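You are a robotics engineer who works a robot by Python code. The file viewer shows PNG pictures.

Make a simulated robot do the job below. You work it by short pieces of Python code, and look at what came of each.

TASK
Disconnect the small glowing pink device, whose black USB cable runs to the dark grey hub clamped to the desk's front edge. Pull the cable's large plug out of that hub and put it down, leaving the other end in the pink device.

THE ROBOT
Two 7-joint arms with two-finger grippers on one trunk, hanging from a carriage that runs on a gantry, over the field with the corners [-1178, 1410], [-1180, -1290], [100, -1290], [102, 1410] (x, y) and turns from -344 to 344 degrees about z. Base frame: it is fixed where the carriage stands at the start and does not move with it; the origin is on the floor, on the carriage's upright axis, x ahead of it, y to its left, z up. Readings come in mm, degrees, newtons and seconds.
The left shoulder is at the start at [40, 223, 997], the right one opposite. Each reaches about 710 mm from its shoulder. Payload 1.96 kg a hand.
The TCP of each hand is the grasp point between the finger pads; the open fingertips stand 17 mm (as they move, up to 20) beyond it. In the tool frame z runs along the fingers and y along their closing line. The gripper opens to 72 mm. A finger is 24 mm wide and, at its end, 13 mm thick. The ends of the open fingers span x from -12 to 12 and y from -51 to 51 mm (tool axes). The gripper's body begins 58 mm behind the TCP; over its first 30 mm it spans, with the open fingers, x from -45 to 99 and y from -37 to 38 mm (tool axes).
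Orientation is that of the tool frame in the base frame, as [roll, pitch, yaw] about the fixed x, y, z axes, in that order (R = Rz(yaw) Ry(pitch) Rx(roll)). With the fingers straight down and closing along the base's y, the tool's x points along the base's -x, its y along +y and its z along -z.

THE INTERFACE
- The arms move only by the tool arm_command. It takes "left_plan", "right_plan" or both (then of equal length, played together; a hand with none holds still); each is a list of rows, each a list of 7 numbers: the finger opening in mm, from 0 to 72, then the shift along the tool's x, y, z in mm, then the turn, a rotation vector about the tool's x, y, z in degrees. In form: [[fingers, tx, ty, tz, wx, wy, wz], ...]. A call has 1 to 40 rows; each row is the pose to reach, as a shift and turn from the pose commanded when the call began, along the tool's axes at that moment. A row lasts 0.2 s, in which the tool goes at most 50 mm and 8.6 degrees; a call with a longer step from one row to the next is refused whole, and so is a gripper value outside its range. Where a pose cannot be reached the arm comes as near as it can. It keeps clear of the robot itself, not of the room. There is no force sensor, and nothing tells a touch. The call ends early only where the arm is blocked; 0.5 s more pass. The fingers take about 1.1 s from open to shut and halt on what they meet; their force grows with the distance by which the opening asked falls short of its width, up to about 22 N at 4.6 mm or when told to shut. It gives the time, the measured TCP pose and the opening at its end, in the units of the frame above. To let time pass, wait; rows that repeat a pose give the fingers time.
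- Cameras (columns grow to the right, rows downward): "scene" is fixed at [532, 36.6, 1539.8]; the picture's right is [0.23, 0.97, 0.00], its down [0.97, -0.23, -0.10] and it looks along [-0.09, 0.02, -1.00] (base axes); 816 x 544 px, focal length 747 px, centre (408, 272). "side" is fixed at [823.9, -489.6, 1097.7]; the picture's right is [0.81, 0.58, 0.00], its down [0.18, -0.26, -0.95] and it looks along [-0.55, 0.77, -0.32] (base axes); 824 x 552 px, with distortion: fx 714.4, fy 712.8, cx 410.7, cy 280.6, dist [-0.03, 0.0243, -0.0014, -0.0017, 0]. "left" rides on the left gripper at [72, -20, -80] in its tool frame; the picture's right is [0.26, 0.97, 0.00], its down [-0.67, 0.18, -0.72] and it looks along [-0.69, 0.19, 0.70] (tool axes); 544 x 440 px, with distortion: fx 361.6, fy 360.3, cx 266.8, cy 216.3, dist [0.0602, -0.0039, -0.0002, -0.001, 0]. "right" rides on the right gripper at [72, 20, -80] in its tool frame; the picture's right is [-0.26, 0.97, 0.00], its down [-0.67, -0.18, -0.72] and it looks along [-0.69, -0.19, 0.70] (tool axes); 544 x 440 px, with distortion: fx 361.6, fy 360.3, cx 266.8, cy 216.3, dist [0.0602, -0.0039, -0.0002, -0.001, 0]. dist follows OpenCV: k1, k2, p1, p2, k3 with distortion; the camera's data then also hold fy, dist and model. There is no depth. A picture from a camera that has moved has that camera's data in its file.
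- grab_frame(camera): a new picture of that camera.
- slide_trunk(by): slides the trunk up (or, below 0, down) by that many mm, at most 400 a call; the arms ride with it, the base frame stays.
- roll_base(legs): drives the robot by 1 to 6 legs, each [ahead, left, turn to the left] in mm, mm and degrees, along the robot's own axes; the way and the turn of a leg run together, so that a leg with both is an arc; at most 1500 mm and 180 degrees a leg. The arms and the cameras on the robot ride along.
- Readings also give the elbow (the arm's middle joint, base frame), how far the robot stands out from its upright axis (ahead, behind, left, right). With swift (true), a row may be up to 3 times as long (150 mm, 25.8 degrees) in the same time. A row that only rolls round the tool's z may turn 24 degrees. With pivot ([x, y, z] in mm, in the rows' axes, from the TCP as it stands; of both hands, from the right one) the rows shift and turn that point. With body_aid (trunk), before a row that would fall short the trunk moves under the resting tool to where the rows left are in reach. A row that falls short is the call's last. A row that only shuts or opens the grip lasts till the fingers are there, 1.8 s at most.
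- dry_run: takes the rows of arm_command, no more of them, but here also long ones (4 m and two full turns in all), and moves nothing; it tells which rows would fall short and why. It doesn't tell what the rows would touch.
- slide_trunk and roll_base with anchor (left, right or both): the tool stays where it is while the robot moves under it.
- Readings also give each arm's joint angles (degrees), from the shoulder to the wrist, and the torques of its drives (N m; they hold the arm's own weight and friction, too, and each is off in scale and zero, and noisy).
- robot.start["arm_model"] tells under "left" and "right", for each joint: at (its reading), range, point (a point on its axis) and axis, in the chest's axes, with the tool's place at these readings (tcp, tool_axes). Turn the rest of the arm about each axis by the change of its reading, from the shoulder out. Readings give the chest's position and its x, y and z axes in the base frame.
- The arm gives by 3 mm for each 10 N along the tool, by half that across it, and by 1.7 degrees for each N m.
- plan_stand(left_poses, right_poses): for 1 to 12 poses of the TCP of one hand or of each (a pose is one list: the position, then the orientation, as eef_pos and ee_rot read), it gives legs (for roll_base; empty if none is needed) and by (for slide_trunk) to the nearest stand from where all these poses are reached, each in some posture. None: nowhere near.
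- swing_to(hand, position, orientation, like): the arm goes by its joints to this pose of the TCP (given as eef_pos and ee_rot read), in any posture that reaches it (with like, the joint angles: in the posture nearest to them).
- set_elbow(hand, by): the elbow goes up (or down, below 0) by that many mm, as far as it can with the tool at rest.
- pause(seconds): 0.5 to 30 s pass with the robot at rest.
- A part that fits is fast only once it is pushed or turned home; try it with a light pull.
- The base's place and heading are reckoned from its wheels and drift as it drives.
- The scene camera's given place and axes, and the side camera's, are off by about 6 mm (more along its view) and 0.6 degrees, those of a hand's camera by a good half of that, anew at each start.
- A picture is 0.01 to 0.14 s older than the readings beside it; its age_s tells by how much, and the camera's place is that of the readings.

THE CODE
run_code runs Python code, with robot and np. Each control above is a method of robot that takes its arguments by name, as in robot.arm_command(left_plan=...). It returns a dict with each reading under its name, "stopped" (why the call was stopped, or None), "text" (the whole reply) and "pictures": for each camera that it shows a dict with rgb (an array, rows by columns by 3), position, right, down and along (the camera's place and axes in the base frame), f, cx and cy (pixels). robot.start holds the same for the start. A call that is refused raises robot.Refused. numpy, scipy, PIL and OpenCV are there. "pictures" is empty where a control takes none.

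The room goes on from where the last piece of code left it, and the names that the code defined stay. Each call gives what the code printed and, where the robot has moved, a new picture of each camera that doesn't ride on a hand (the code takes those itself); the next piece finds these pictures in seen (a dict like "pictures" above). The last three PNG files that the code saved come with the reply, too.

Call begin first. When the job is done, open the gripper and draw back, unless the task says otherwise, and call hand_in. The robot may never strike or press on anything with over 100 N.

Request:
begin()

```text
The code runs in /workdir/runs/start0.
time: 0.0
left_eef_pos: [373.0, 172.2, 953.5]
left_ee_rot: [-180.0, 0.0, -180.0]
left_finger_gap: 72.2
left_joint angles: [165.9, 0.9, 12.1, 107.2, 7.3, -59.0, 5.3]
left_joint torques: [5.48, 0.98, 1.6, -4.5, -0.01, -0.02, -0.11]
left_elbow: [127.9, 221.8, 1242.4]
right_eef_pos: [404.6, -127.8, 975.8]
right_ee_rot: [-180.0, 0.0, 180.0]
right_finger_gap: 72.2
right_joint angles: [159.5, -2.1, 19.0, 93.3, 11.6, -66.2, 7.9]
right_joint torques: [8.69, 2.44, 0.01, -4.92, 0.05, 0.12, 0.01]
right_elbow: [156.4, -205.7, 1230.0]
trunk travel left (down, up): [-400.0, 440.0]
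robot x, y, heading: [2.3, -0.9, 0.0]
stands out: [450.0, 94.0, 275.0, 276.0]
chest position: [0.1, 0.3, 996.1]
chest axes: [[1.0, 0.0, 0.0], [0.0, 1.0, 0.0], [0.0, 0.0, 1.0]]
at 0 s; pictures: scene, side
```

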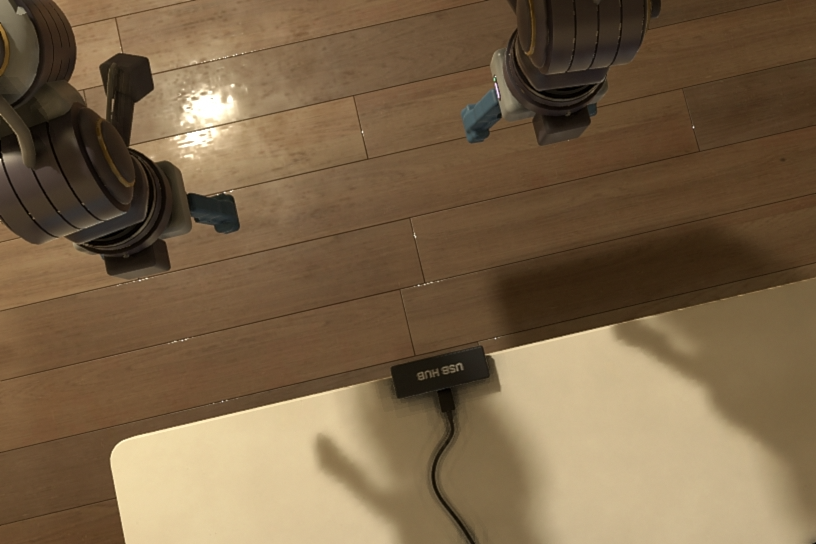

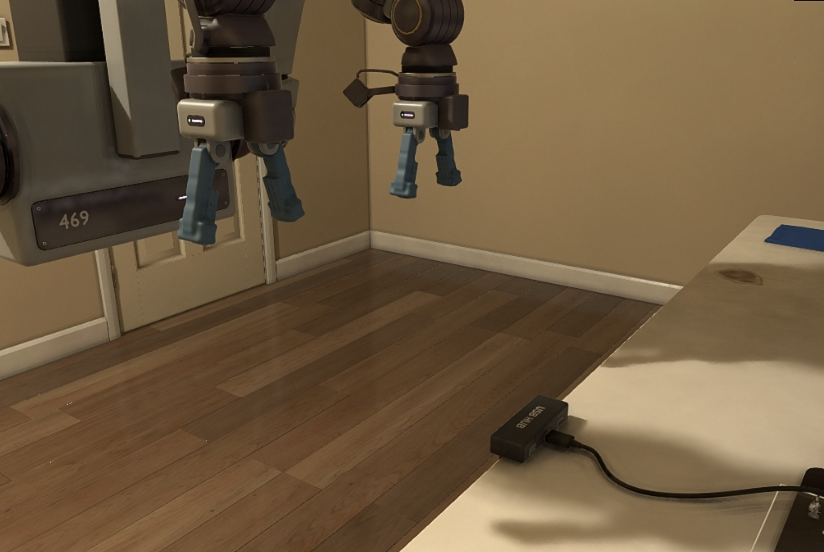

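```python
from PIL import Image
import cv2, json
print(robot.start.keys())
print(robot.start['arm_model'])
for k,v in robot.start['pictures'].items():
    print(k,{a:b for a,b in v.items() if a!='rgb'})
P0=robot.start['pictures']
ims=[]
for c in ['left','right']:
    r=robot.grab_frame(camera=c)
    p=r['pictures'][c]
    print(c,{a:b for a,b in p.items() if a!='rgb'})
    Image.fromarray(p['rgb']).save(f'{c}.png')
```

```text
dict_keys(['stopped', 'text', 'time', 'left_eef_pos', 'left_ee_rot', 'left_finger_gap', 'left_joint angles', 'left_joint torques', 'left_elbow', 'right_eef_pos', 'right_ee_rot', 'right_finger_gap', 'right_joint angles', 'right_joint torques', 'right_elbow', 'trunk travel left (down, up)', 'robot x, y, heading', 'stands out', 'chest position', 'chest axes', 'pictures', 'arm_model'])
{'left': {'at': [165.94, 0.87, 12.13, 107.23, 7.3, -58.98, 5.3], 'range': [[-66.0, 170.0], [-23.0, 147.0], [-147.0, 147.0], [2.0, 144.0], [-84.0, 84.0], [-115.0, 115.0], [-172.0, 172.0]], 'point': [[40.0, 157.9, 0.0], [40.0, 222.7, 0.0], [59.0, 223.9, 75.8], [129.6, 220.8, 246.3], [314.2, 177.6, 165.8], [373.4, 172.1, 130.0], [373.4, 172.1, 75.0]], 'axis': [[0.0, -1.0, 0.0], [-0.97, 0.0, 0.2429], [-0.2429, -0.0152, -0.9699], [0.2002, 0.9776, -0.0654], [0.5131, -0.0478, 0.857], [-0.0926, -0.9957, 0.0], [0.0, 0.0, 1.0]], 'slides': [False, False, False, False, False, False, False], 'tcp': [373.4, 172.1, -43.0], 'tool_axes': [[-1.0, 0.0002, 0.0], [0.0002, 1.0, 0.0], [0.0, 0.0, -1.0]]}, 'right': {'at': [159.52, -2.1, 18.98, 93.33, 11.61, -66.17, 7.9], 'range': [[-66.0, 170.0], [-23.0, 147.0], [-147.0, 147.0], [2.0, 144.0], [-84.0, 84.0], [-115.0, 115.0], [-172.0, 172.0]], 'point': [[40.0, -157.9, 0.0], [40.0, -222.7, 0.0], [67.3, -219.8, 73.2], [155.6, -204.1, 234.5], [342.1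, -136.8, 179.1], [405.0, -128.1, 151.1], [405.0, -128.1, 96.1]], 'axis': [[0.0, -1.0, 0.0], [0.9368, 0.0, -0.3498], [0.3496, 0.0367, 0.9362], [-0.3168, 0.945, 0.0813], [-0.4002, -0.0555, -0.9148], [0.1373, -0.9905, 0.0], [0.0, 0.0, -1.0]], 'slides': [False, False, False, False, False, False, False], 'tcp': [405.0, -128.1, -21.9], 'tool_axes': [[-1.0, 0.0, 0.0], [0.0, 1.0, 0.0], [0.0, 0.0, -1.0]]}}
scene {'position': array([ 532. ,   36.6, 1539.8]), 'right': array([0.2284, 0.9736, 0.    ]), 'down': array([ 0.9691, -0.2273, -0.0961]), 'along': array([-0.0935,  0.0219, -0.9954]), 'f': 747.3, 'cx': 408.0, 'cy': 272.0, 'age_s': 0.124}
right {'position': array([ 333. , -109.9, 1054.3]), 'right': array([ 2.617e-01,  9.652e-01, -9.000e-04]), 'down': array([ 0.6738, -0.1821,  0.7162]), 'along': array([ 0.691 , -0.1881, -0.6979]), 'f': 361.6, 'cx': 266.8, 'cy': 216.3, 'fy': 360.3, 'dist': array([ 0.0602, -0.0039, -0.0002, -0.001 ,  0.    ]), 'model': 'radial', 'age_s': 0.029}
left {'position': array([ 300.9,  151.9, 1033.5]), 'right': array([-2.613e-01,  9.652e-01, -3.000e-04]), 'down': array([0.6748, 0.1829, 0.715 ]), 'along': array([ 0.6902,  0.1868, -0.6992]), 'f': 361.6, 'cx': 266.8, 'cy': 216.3, 'fy': 360.3, 'dist': array([ 0.0602, -0.0039, -0.0002, -0.001 ,  0.    ]), 'model': 'radial', 'age_s': 0.033}
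side {'position': array([ 823.9, -489.6, 1097.7]), 'right': array([0.8147, 0.5799, 0.    ]), 'down': array([ 0.1841, -0.2587, -0.9483]), 'along': array([-0.5499,  0.7725, -0.3175]), 'f': 714.4, 'cx': 410.7, 'cy': 280.6, 'fy': 712.8, 'dist': array([-0.03  ,  0.0243, -0.0014, -0.0017,  0.    ]), 'model': 'radial', 'age_s': 0.09}
left {'position': array([ 300.9,  151.9, 1033.5]), 'right': array([-2.613e-01,  9.652e-01, -3.000e-04]), 'down': array([0.6748, 0.1829, 0.715 ]), 'along': array([ 0.6902,  0.1868, -0.6992]), 'f': 361.6, 'cx': 266.8, 'cy': 216.3, 'fy': 360.3, 'dist': array([ 0.0602, -0.0039, -0.0002, -0.001 ,  0.    ]), 'model': 'radial', 'age_s': 0.033}
right {'position': array([ 333. , -109.9, 1054.3]), 'right': array([ 2.617e-01,  9.652e-01, -9.000e-04]), 'down': array([ 0.6738, -0.1821,  0.7162]), 'along': array([ 0.691 , -0.1881, -0.6979]), 'f': 361.6, 'cx': 266.8, 'cy': 216.3, 'fy': 360.3, 'dist': array([ 0.0602, -0.0039, -0.0002, -0.001 ,  0.    ]), 'model': 'radial', 'age_s': 0.029}
at 0 s; pictures: left.png, right.png
```

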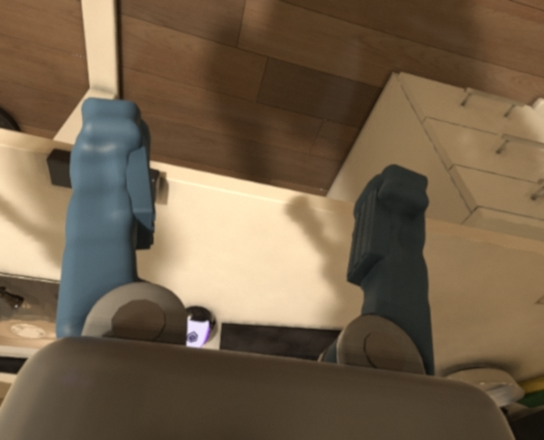

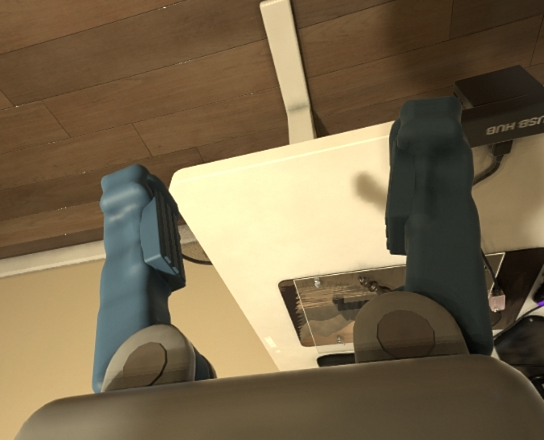

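```python
from scipy.spatial.transform import Rotation as Rot
np.set_printoptions(precision=1,suppress=True)
def Kd(p):
    K=np.array([[p['f'],0,p['cx']],[0,p.get('fy',p['f']),p['cy']],[0,0,1.]])
    d=np.array(p.get('dist',np.zeros(5)),float)
    return K,d
def camR(p):
    return np.stack([p['right'],p['down'],p['along']],1)
def ray(p,u,v):
    K,d=Kd(p)
    x=cv2.undistortPoints(np.array([[[u,v]]],float),K,d)[0,0]
    r=camR(p)@np.array([x[0],x[1],1.]); return np.array(p['position'],float),r/np.linalg.norm(r)
def proj(p,X):
    K,d=Kd(p)
    X=np.atleast_2d(np.array(X,float))
    Xc=(X-p['position'])@camR(p)
    return cv2.projectPoints(Xc,np.zeros(3),np.zeros(3),K,d)[0][:,0]
def tri(obs):
    A=np.zeros((3,3));b=np.zeros(3)
    rs=[ray(*o) for o in obs]
    for o,r in rs:
        M=np.eye(3)-np.outer(r,r);A+=M;b+=M@o
    X=np.linalg.solve(A,b)
    return X,[round(float(np.linalg.norm(np.cross(X-o,r))),1) for o,r in rs]
def onz(p,u,v,z):
    o,r=ray(p,u,v); return o+r*(z-o[2])/r[2]
def crop(p,box,s,name,gamma=1.0,grid=True):
    im=p['rgb'][box[1]:box[3],box[0]:box[2]]
    im=(255*(im/255.)**gamma).astype(np.uint8)
    im=cv2.resize(im,None,fx=s,fy=s,interpolation=cv2.INTER_CUBIC)
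    im=np.ascontiguousarray(im)
    if grid:
        st=10 if s>=5 else 20
        for x in range((box[0]//st+1)*st,box[2],st):
            X=int((x-box[0]+.5)*s); cv2.line(im,(X,0),(X,8),(255,0,0),1); cv2.putText(im,str(x),(X-12,20),0,0.35,(255,0,0),1)
        for y in range((box[1]//st+1)*st,box[3],st):
            Y=int((y-box[1]+.5)*s); cv2.line(im,(0,Y),(8,Y),(255,0,0),1); cv2.putText(im,str(y),(10,Y+4),0,0.35,(255,0,0),1)
    Image.fromarray(im).save(name)
crop(P0['scene'],(375,330,515,450),7,'a.png',0.6)
crop(P0['side'],(475,380,615,490),7,'b.png',0.6)
print(tri([(P0['scene'],447,400),(P0['side'],560,438)]))
```

```text
(array([599.2,  63.5, 748.4]), [1.2, 1.2])
at 0 s; pictures: a.png, b.png
```

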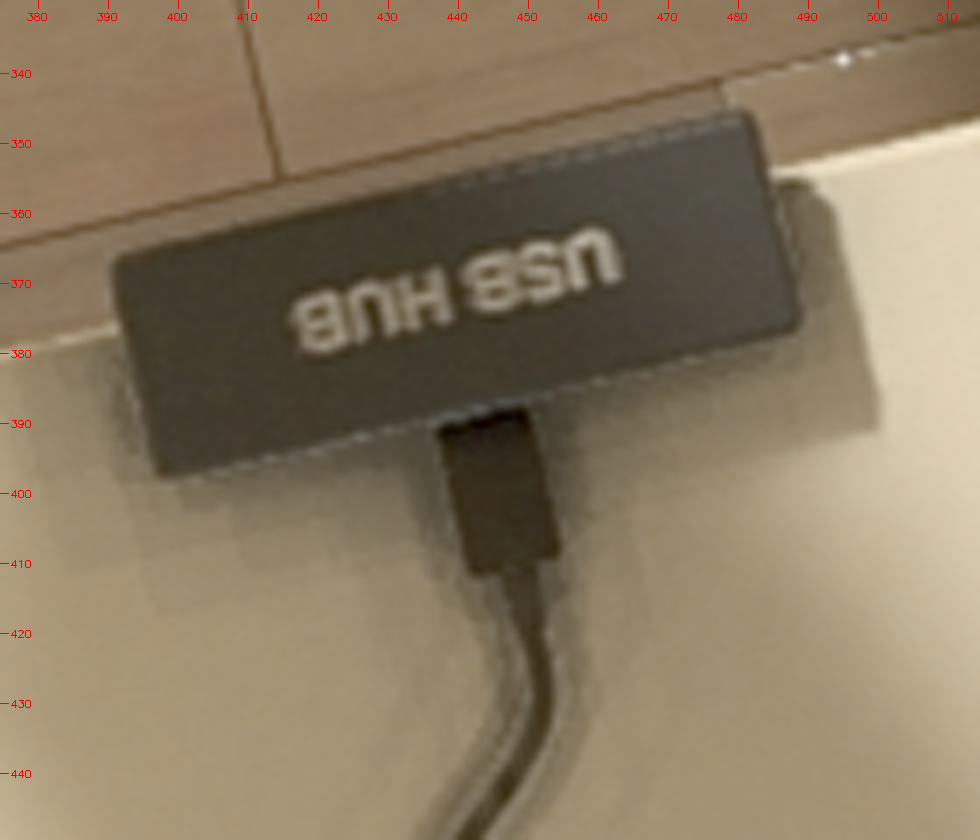

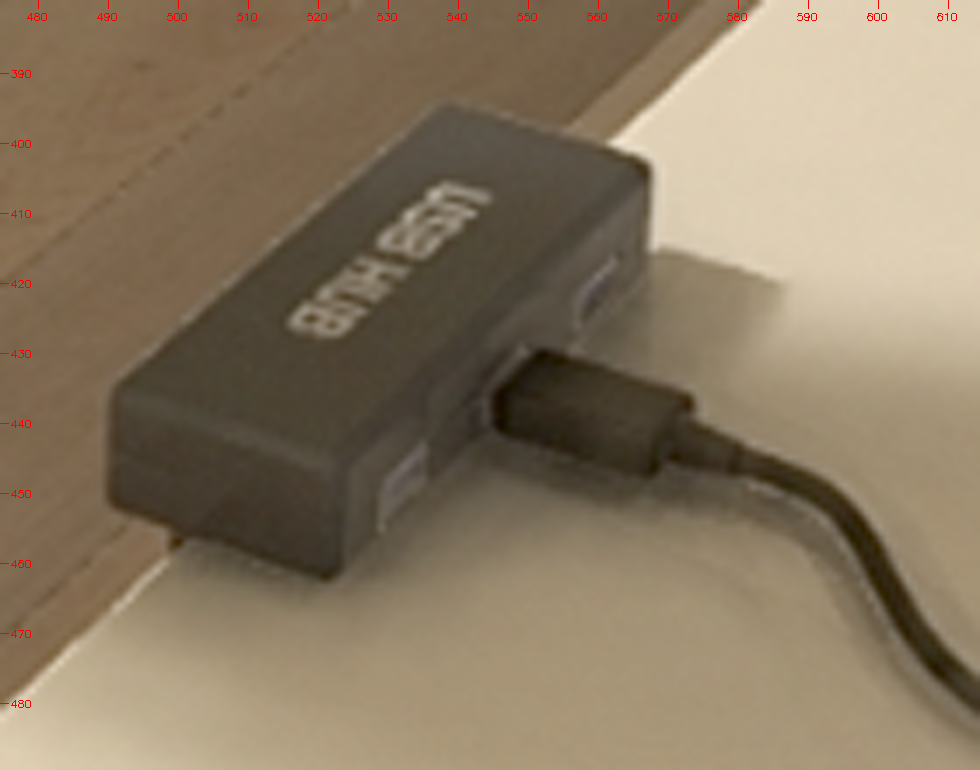

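```python
S,D=P0['scene'],P0['side']
pts={'hub top near-right(-y,+x)':((397,397.5),(523.5,446.5)),
'hub top (-y,-x)':((390.5,366.5),(490.5,435.5)),
'hub top (+y,-x)':((482,345),(538,394)),
'hub top (+y,+x)':((489,376.5),(567.5,402.5)),
'plug top rear -y':((441.7,412),(568.5,440.5)),
'plug top rear +y':((454.5,409),(573.5,435.5)),
'plug top front -y':((437,390.5),(545.5,435)),
'plug top front +y':((450,387.5),(552,429.5)),
'relief end':((451,421),(580,445)),
}
for k,(a,b) in pts.items():
    print(k,tri([(S,*a),(D,*b)]))
X,_=tri([(S,397,397.5),(D,523.5,446.5)])
for z in range(728,745,2): print(z,proj(D,[X[0],X[1],z]))
```

```text
hub top near-right(-y,+x) (array([584.9,  14. , 759.3]), [2.2, 2.2])
hub top (-y,-x) (array([551.9,  14.5, 758.9]), [1.7, 1.7])
hub top (+y,-x) (array([552. , 112. , 759.3]), [1.7, 1.7])
hub top (+y,+x) (array([584.8, 111.1, 760.2]), [1.3, 1.3])
plug top rear -y (array([610.1,  55.4, 753.5]), [1.9, 1.9])
plug top rear +y (array([609.8,  68.9, 752. ]), [1.4, 1.4])
plug top front -y (array([587.4,  55.8, 751.3]), [1.7, 1.7])
plug top front +y (array([587.5,  69.7, 750.5]), [1.7, 1.7])
relief end (array([620.4,  62.2, 749. ]), [0.4, 0.4])
728 [[519.1 476.7]]
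730 [[519.2 474.8]]
732 [[519.3 472.9]]
734 [[519.4 471. ]]
736 [[519.6 469.1]]
738 [[519.7 467.1]]
740 [[519.8 465.2]]
742 [[519.9 463.3]]
744 [[520.  461.3]]
at 0 s; pictures: none, as the robot has not moved
```

```python
poses=[[600,62,762,180,0,180],[650,62,762,180,0,180],[600,62,860,180,0,180],[650,62,860,180,0,180]]
for kw in ('left_poses','right_poses'):
    try:
        r=robot.plan_stand(**{kw:poses}); print(kw,r['text'])
    except Exception as e: print(e)
```

```text
left_poses legs: [[97.8, 0.1, 0.0], [0.0, 0.0, -30.0]]
by: 0.0
right_poses legs: [[97.9, 150.1, 0.0], [0.0, 0.0, 30.0]]
by: 0.0
at 0 s; pictures: scene, side
```

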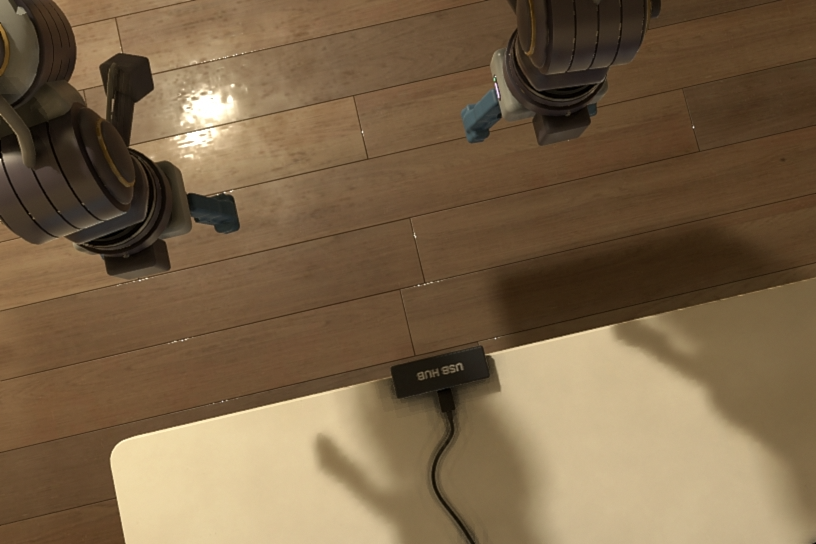

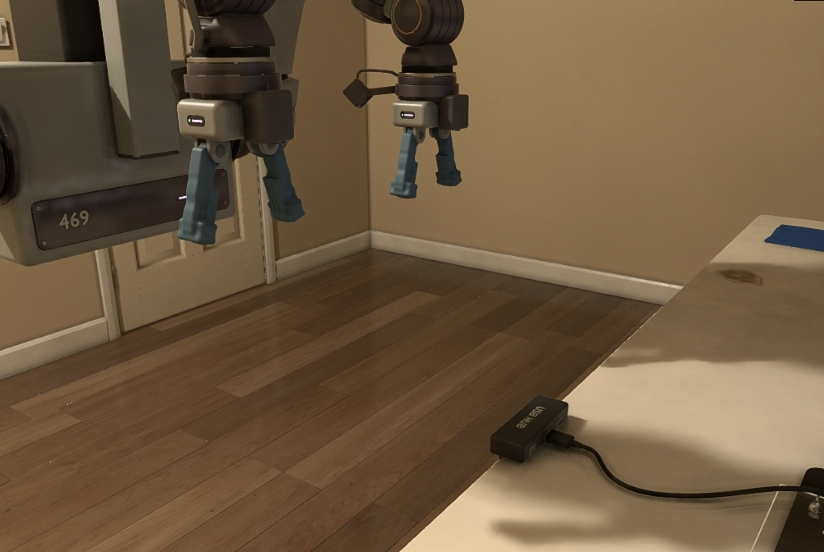

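```python
last={}
def upd(r):
    for k,v in r.items():
        if k not in('pictures','text'): last[k]=v
    return r
def state(h='left'):
    print('t',last['time'],'pos',last[h+'_eef_pos'],'rot',last[h+'_ee_rot'],'gap',last[h+'_finger_gap'],'stopped',last.get('stopped'))
    print('  q',last[h+'_joint angles'],'tau',last[h+'_joint torques'],'elbow',last[h+'_elbow'])
def Rm(rpy): return Rot.from_euler('xyz',rpy,degrees=True)
def rows_to(pos,R,grip,h='left',step=25,ang=6,n=None):
    p0=np.array(last[h+'_eef_pos'],float);R0=Rm(last[h+'_ee_rot'])
    d=R0.inv().apply(np.array(pos,float)-p0); w=(R0.inv()*R).as_rotvec(degrees=True)
    if n is None: n=max(1,int(np.ceil(max(np.linalg.norm(d)/step,np.linalg.norm(w)/ang))))
    return [[float(grip)]+[float(x) for x in np.r_[d*i/n,w*i/n]] for i in range(1,n+1)]
def move(pos,R,grip,h='left',**k):
    rows=rows_to(pos,R,grip,h,**k)
    r=upd(robot.arm_command(**{h+'_plan':rows})); state(h); return r
def grab(c,name=None,rot=False):
    r=upd(robot.grab_frame(camera=c)); p=r['pictures'][c]
    if name:
        im=p['rgb'][::-1,::-1] if rot else p['rgb']
        im=cv2.resize(np.ascontiguousarray(im),None,fx=2,fy=2,interpolation=cv2.INTER_CUBIC)
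        Image.fromarray(im).save(name)
    return p
r=upd(robot.roll_base(legs=[[97,0,0],[0,0,-30]]))
print(r['text'])
```

```text
time: 2.7
left_eef_pos: [505.8, -37.6, 953.9]
left_ee_rot: [-180.0, 0.1, 150.1]
left_finger_gap: 72.2
left_joint angles: [165.9, 0.8, 12.1, 107.2, 7.3, -59.0, 5.3]
left_joint torques: [5.86, 1.2, 1.62, -4.66, -0.04, 0.04, -0.06]
left_elbow: [316.6, 125.1, 1244.7]
right_eef_pos: [383.5, -312.1, 975.1]
right_ee_rot: [179.9, 0.0, 150.0]
right_finger_gap: 72.2
right_joint angles: [159.5, -2.1, 19.0, 93.3, 11.6, -66.2, 7.9]
right_joint torques: [8.31, 2.11, 0.11, -5.13, 0.1, 0.07, 0.0]
right_elbow: [129.7, -255.3, 1231.1]
trunk travel left (down, up): [-400.0, 440.0]
robot x, y, heading: [98.1, -0.4, -30.1]
stands out: [450.0, 94.0, 275.0, 276.0]
chest position: [95.5, 0.9, 996.9]
chest axes: [[0.8666, -0.499, 0.0], [0.499, 0.8666, 0.0001], [-0.0001, -0.0001, 1.0]]
at 3 s; pictures: scene, side
```

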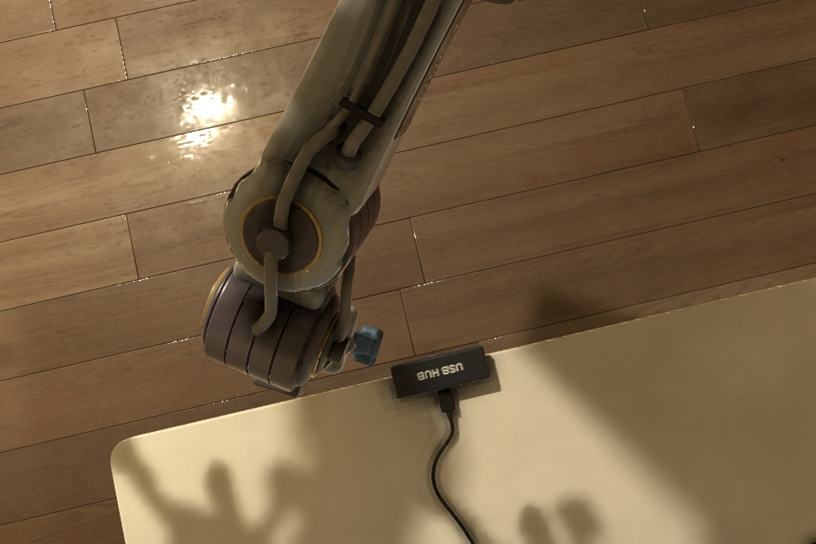

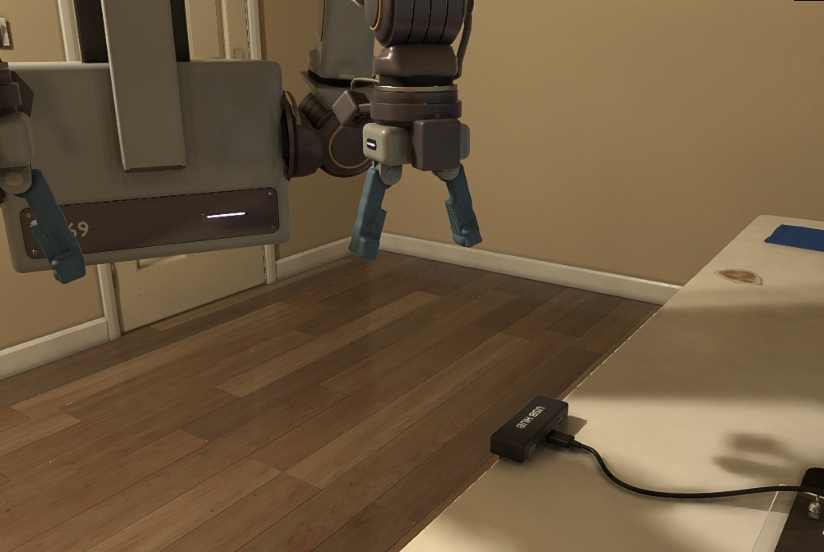

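```python
Rdown=Rm([180,0,180])
def Rt(tilt,yaw=0): return Rot.from_euler('z',yaw,degrees=True)*Rot.from_euler('y',-tilt,degrees=True)*Rdown
move([600,20,950],Rt(25,-10),72)
pA=grab('left','a.png',rot=True)
```

```text
t 4.4 pos [599.6, 20.4, 950.5] rot [-180.0, 24.7, 169.9] gap 72.2 stopped None
  q [167.8, 3.4, 1.0, 113.9, 13.4, -29.7, 10.4] tau [5.49, -0.69, 1.3, -4.6, 0.31, 0.51, -0.04] elbow [318.4, 147.4, 1245.9]
at 4 s; pictures: scene, side, a.png
```

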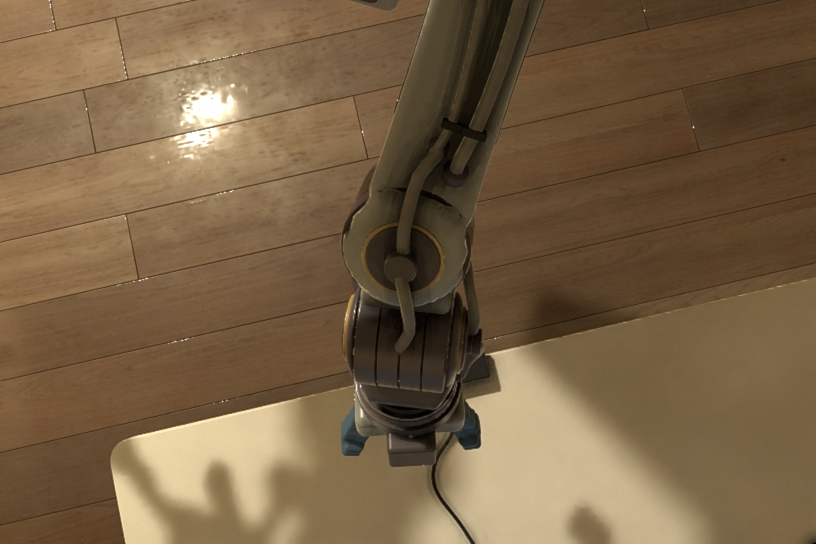

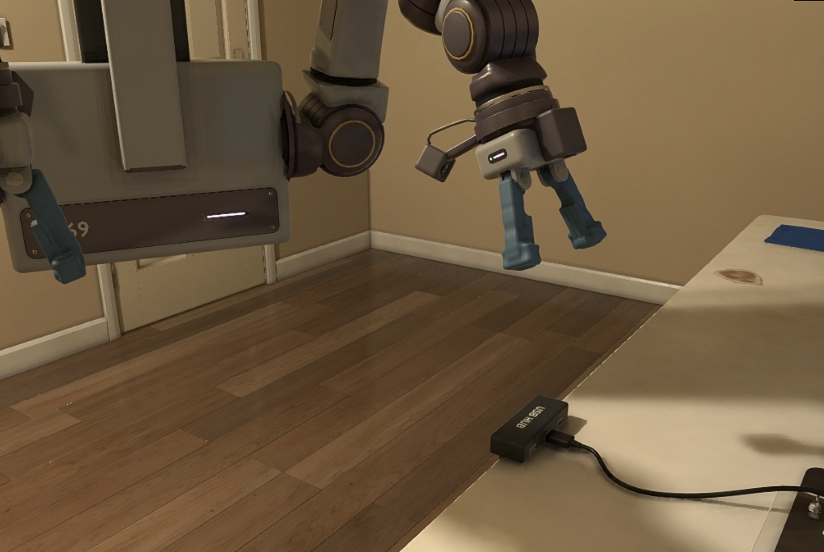

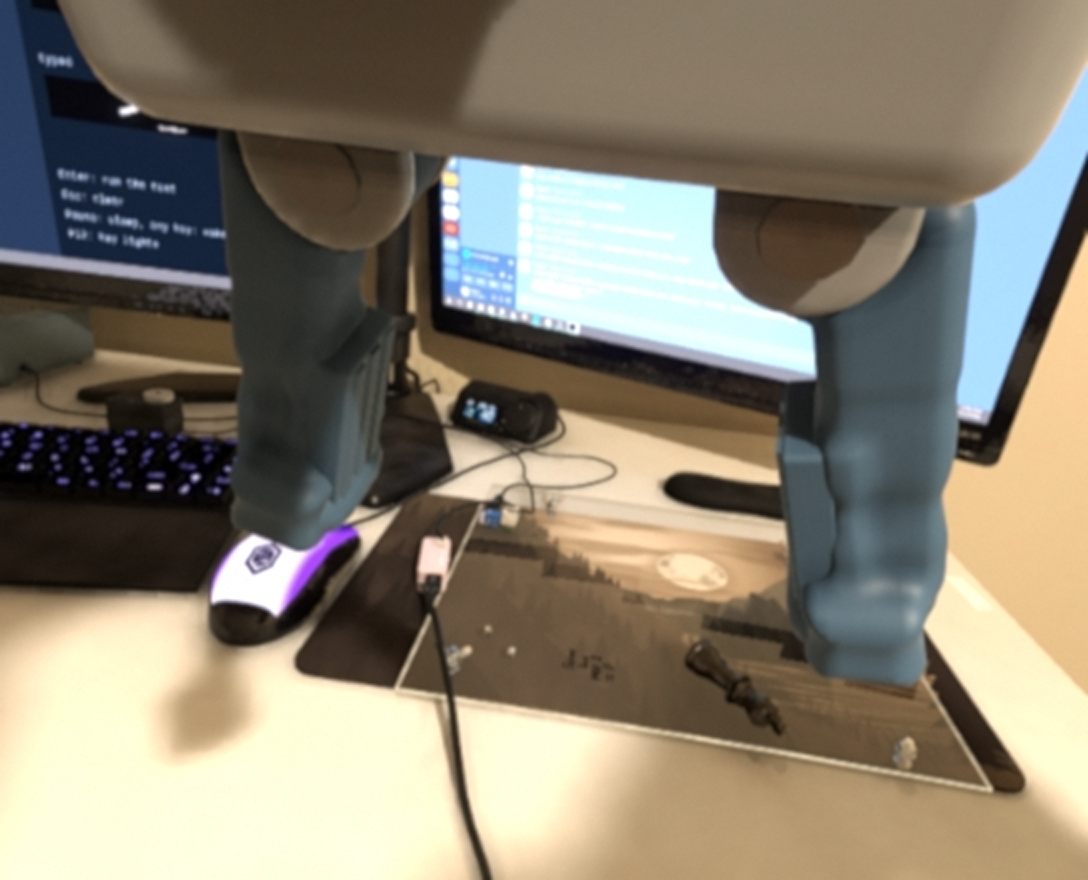

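```python
crop({'rgb':pA['rgb'][::-1,::-1]},(170,220,300,380),6,'b.png',1.0,False)
move([600,62,850],Rdown,44)
robot.pause(seconds=0.5)
pB=grab('left','a.png',rot=True)
print(proj(pB,[[587.4,55.8,751.3],[587.5,69.7,751],[610,55.4,752],[610,69,752]]))
```

```text
t 6.0 pos [600.6, 62.1, 850.3] rot [-180.0, 0.2, 179.9] gap 43.9 stopped None
  q [148.4, 12.7, -3.9, 103.0, 11.9, -43.3, 11.6] tau [6.87, -1.35, 1.9, -3.97, -0.12, 0.04, -0.07] elbow [408.5, 144.8, 1199.4]
[[264.9  30. ]
 [293.6  38.5]
 [252.5  77.4]
 [278.5  84.3]]
at 6 s; pictures: scene, side, b.png, a.png
```

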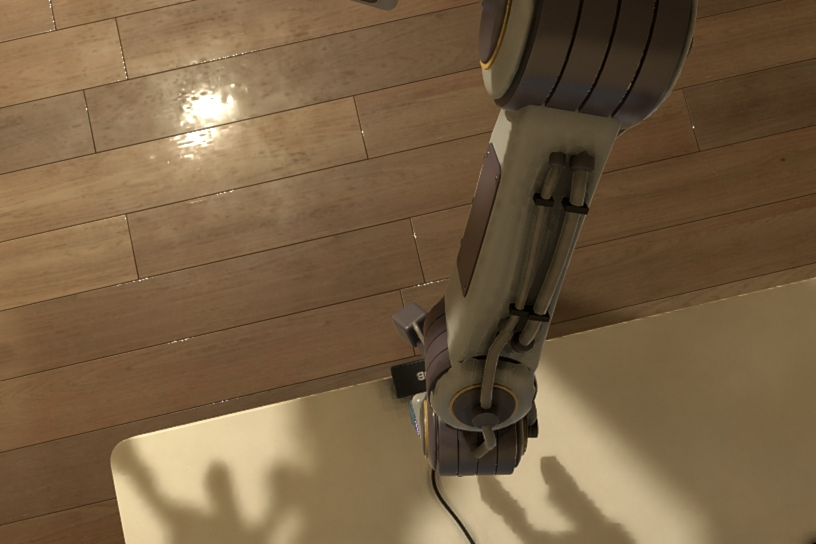

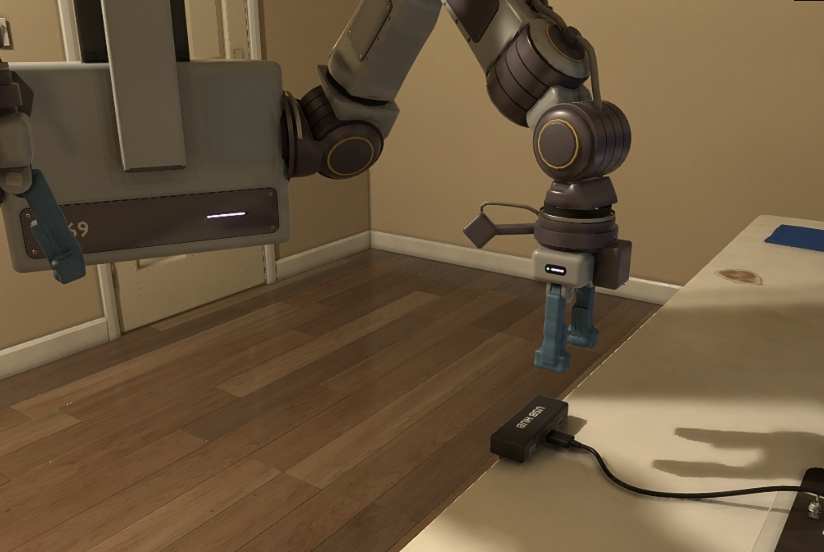

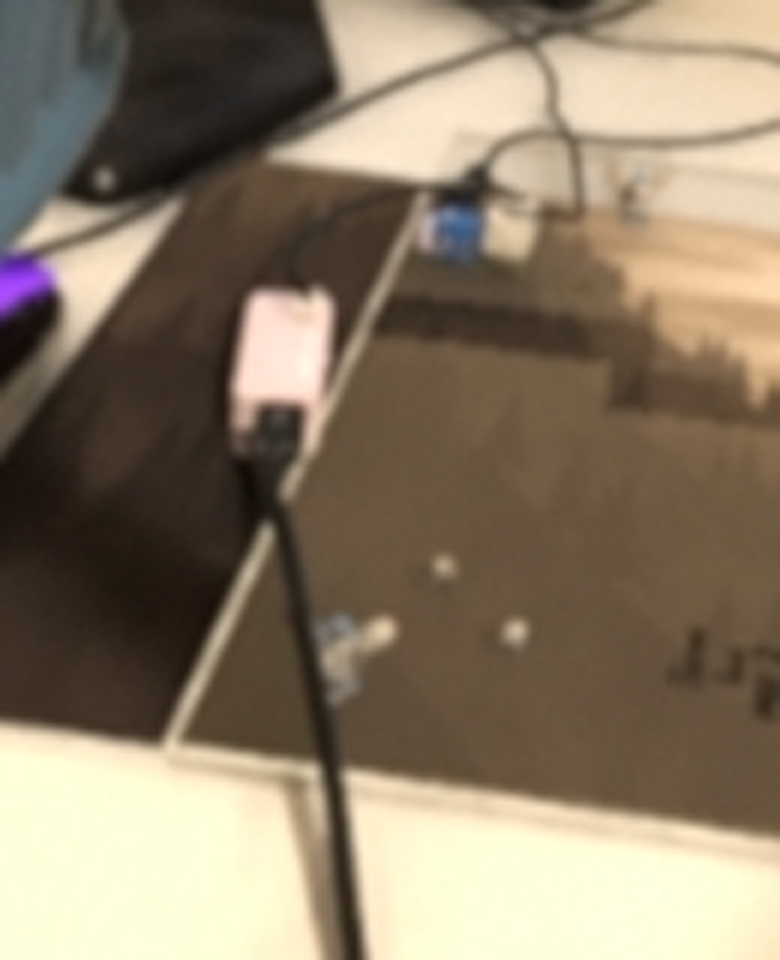

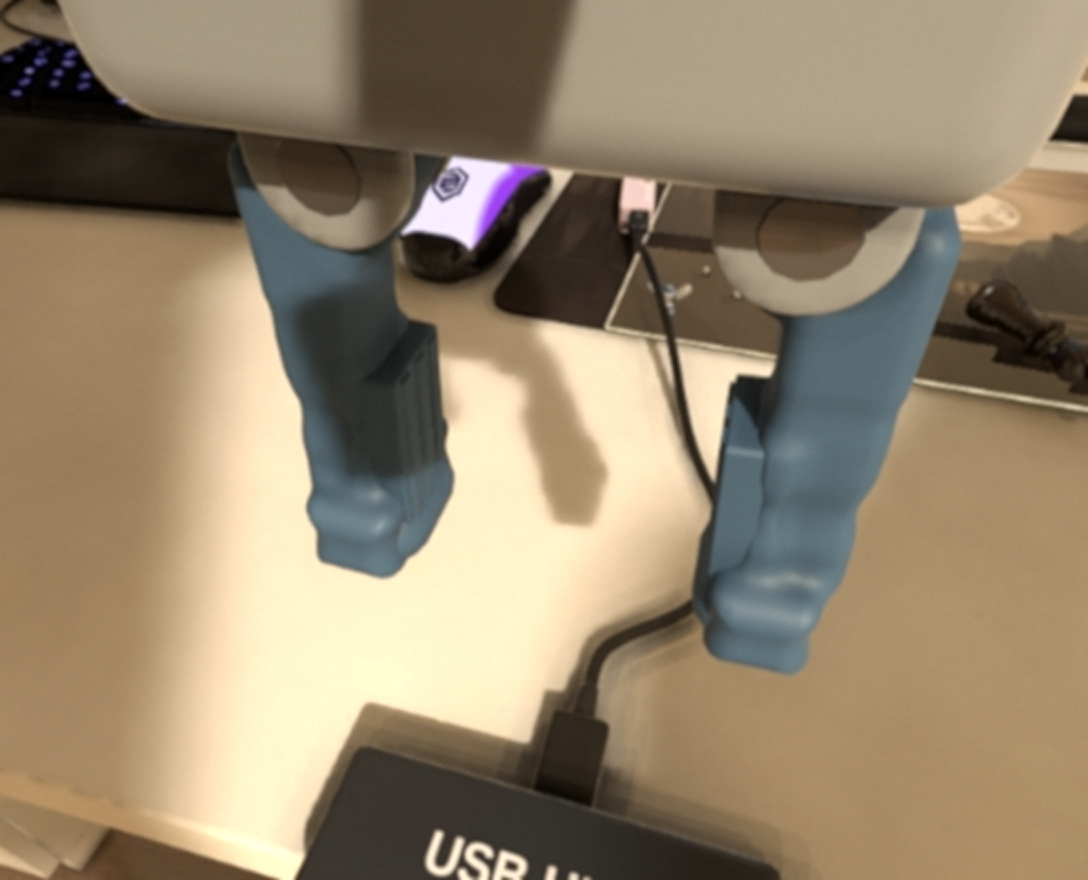

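```python
move([600,62,850],Rdown,0,n=3)
robot.pause(seconds=1.0)
pC=grab('left','a.png',rot=True); state()
sC=grab('side'); crop(sC,(490,260,630,480),4,'b.png',0.6)
p0=np.array(last['left_eef_pos']);R0=Rm(last['left_ee_rot'])
for t in ([12,0,20],[0,0,20],[-12,0,20],[12,0,0],[0,0,0]):
    X=p0+R0.apply(t); uv=proj(pC,X)[0]
    print(t,uv,(np.array([543,439])-uv)*2+.5,proj(sC,X))
```

```text
t 7.5 pos [599.7, 62.1, 848.7] rot [-179.9, 0.3, 179.9] gap 0.1 stopped None
  q [148.4, 12.7, -3.8, 103.3, 11.9, -43.0, 11.8] tau [7.48, -1.96, 2.37, -3.58, 0.05, 0.01, -0.05] elbow [408.5, 144.8, 1199.4]
t 7.5 pos [599.7, 62.1, 848.7] rot [-179.9, 0.3, 179.9] gap 0.1 stopped None
  q [148.4, 12.7, -3.8, 103.3, 11.9, -43.0, 11.8] tau [7.48, -1.96, 2.37, -3.58, 0.05, 0.01, -0.05] elbow [408.5, 144.8, 1199.4]
[12, 0, 20] [275.3 130.2] [536.  618.1] [[552.4 357. ]]
[0, 0, 20] [265.5 159.6] [555.4 559.3] [[564.8 360.2]]
[-12, 0, 20] [257.1 185.2] [572.4 508.1] [[577.4 363.4]]
[12, 0, 0] [276.3 169.3] [533.8 539.9] [[553.7 336.5]]
[0, 0, 0] [265.3 199.3] [555.8 480. ] [[566.3 339.5]]
at 8 s; pictures: scene, side, a.png, b.png
```

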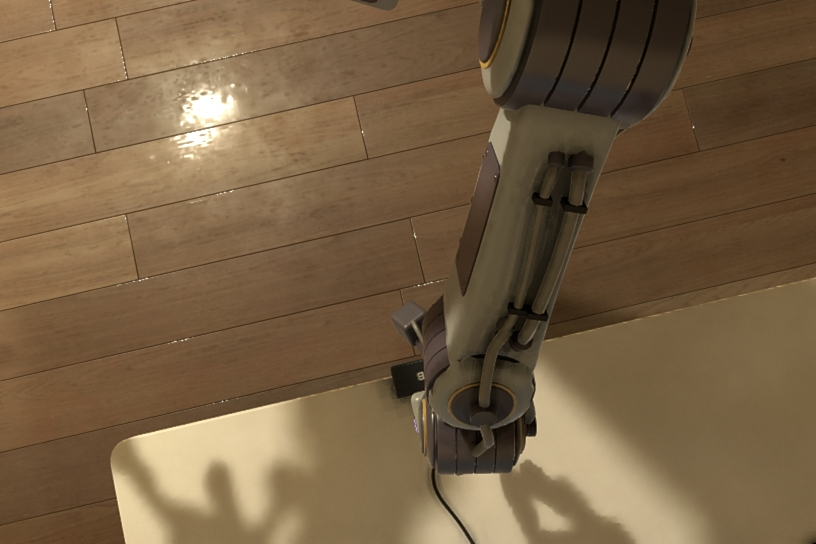

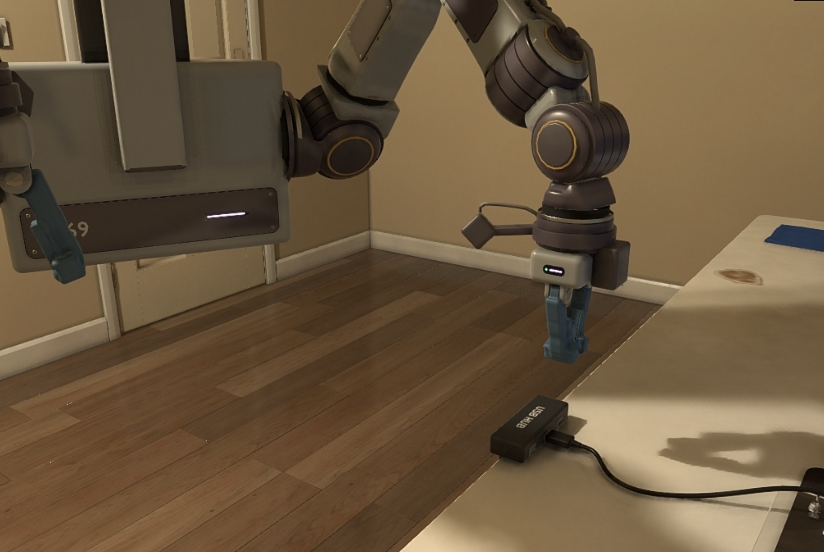

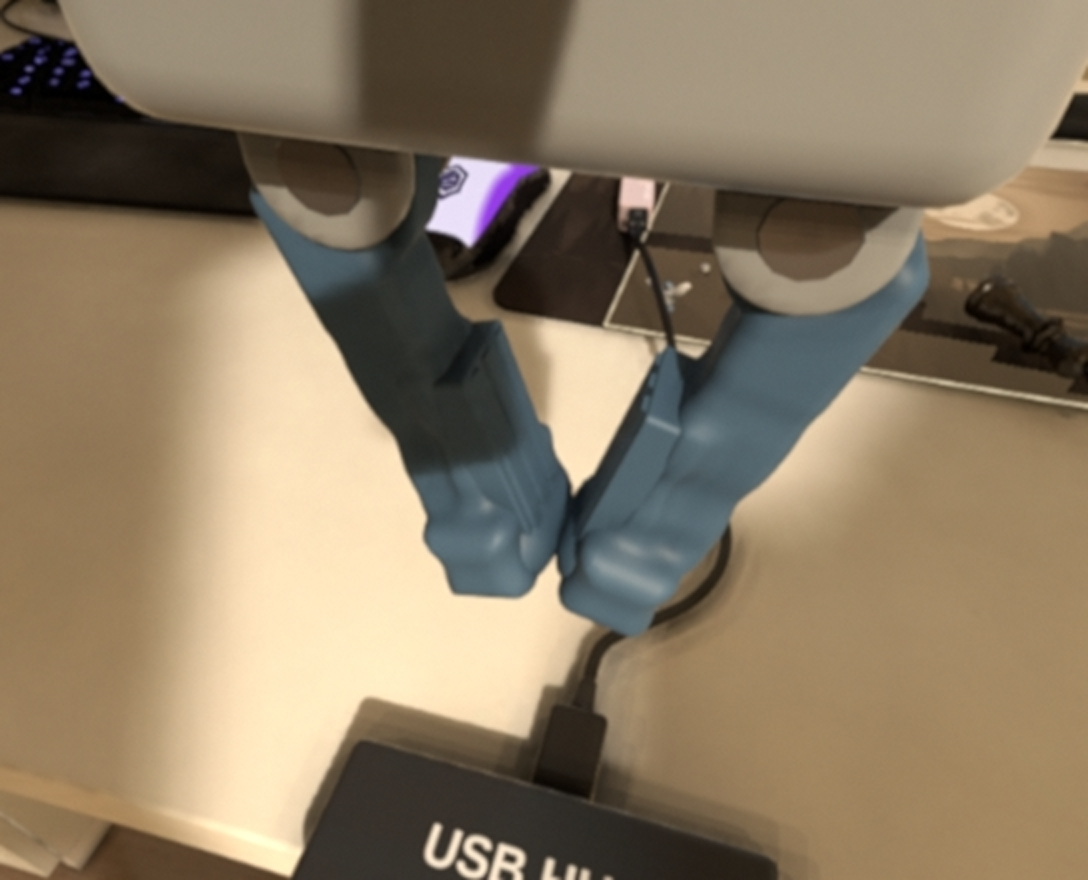

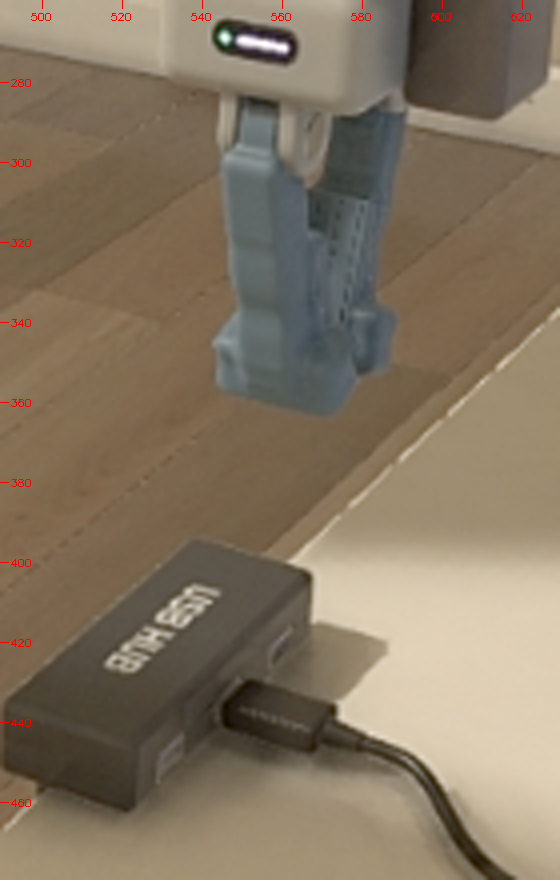

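```python
views={}
def shot(name):
    robot.pause(seconds=0.5)
    p=grab('left',name+'.png',rot=True)
    p['tcp']=np.array(last['left_eef_pos']);p['R']=Rm(last['left_ee_rot'])
    views[name]=p; return p
move([600,58,815],Rt(0,-68),14)
robot.pause(seconds=0.5)
s=grab('side'); crop(s,(490,280,630,480),6,'s.png',0.6)
sD=s; poseD=(np.array(last['left_eef_pos']),Rm(last['left_ee_rot']))
move([600,58,815],Rt(0,-68),50,n=4)
shot('v1')
move([600,58,815],Rt(0,70),50,ang=15)
shot('v2')
```

```text
t 11.4 pos [600.8, 57.4, 815.1] rot [-179.8, -0.1, 112.2] gap 13.9 stopped None
  q [141.5, 4.6, -13.0, 102.6, -5.8, -39.0, -47.3] tau [7.63, -1.52, 0.17, -3.71, -0.08, -0.12, -0.11] elbow [415.7, 106.8, 1184.2]
t 12.8 pos [598.5, 57.5, 816.0] rot [-179.8, -0.1, 112.2] gap 50.2 stopped None
  q [141.7, 4.6, -13.0, 102.9, -5.7, -38.9, -47.3] tau [7.9, -1.31, 0.29, -3.49, 0.02, -0.04, -0.09] elbow [413.0, 105.3, 1183.5]
t 15.9 pos [601.2, 57.8, 813.2] rot [-180.0, 0.2, -110.0] gap 50.2 stopped None
  q [141.7, 21.8, 7.8, 101.6, 27.9, -36.7, 74.9] tau [7.92, -1.48, 4.29, -3.27, 0.03, 0.1, -0.01] elbow [439.1, 168.6, 1171.3]
at 16 s; pictures: scene, side, s.png, v1.png, v2.png
```

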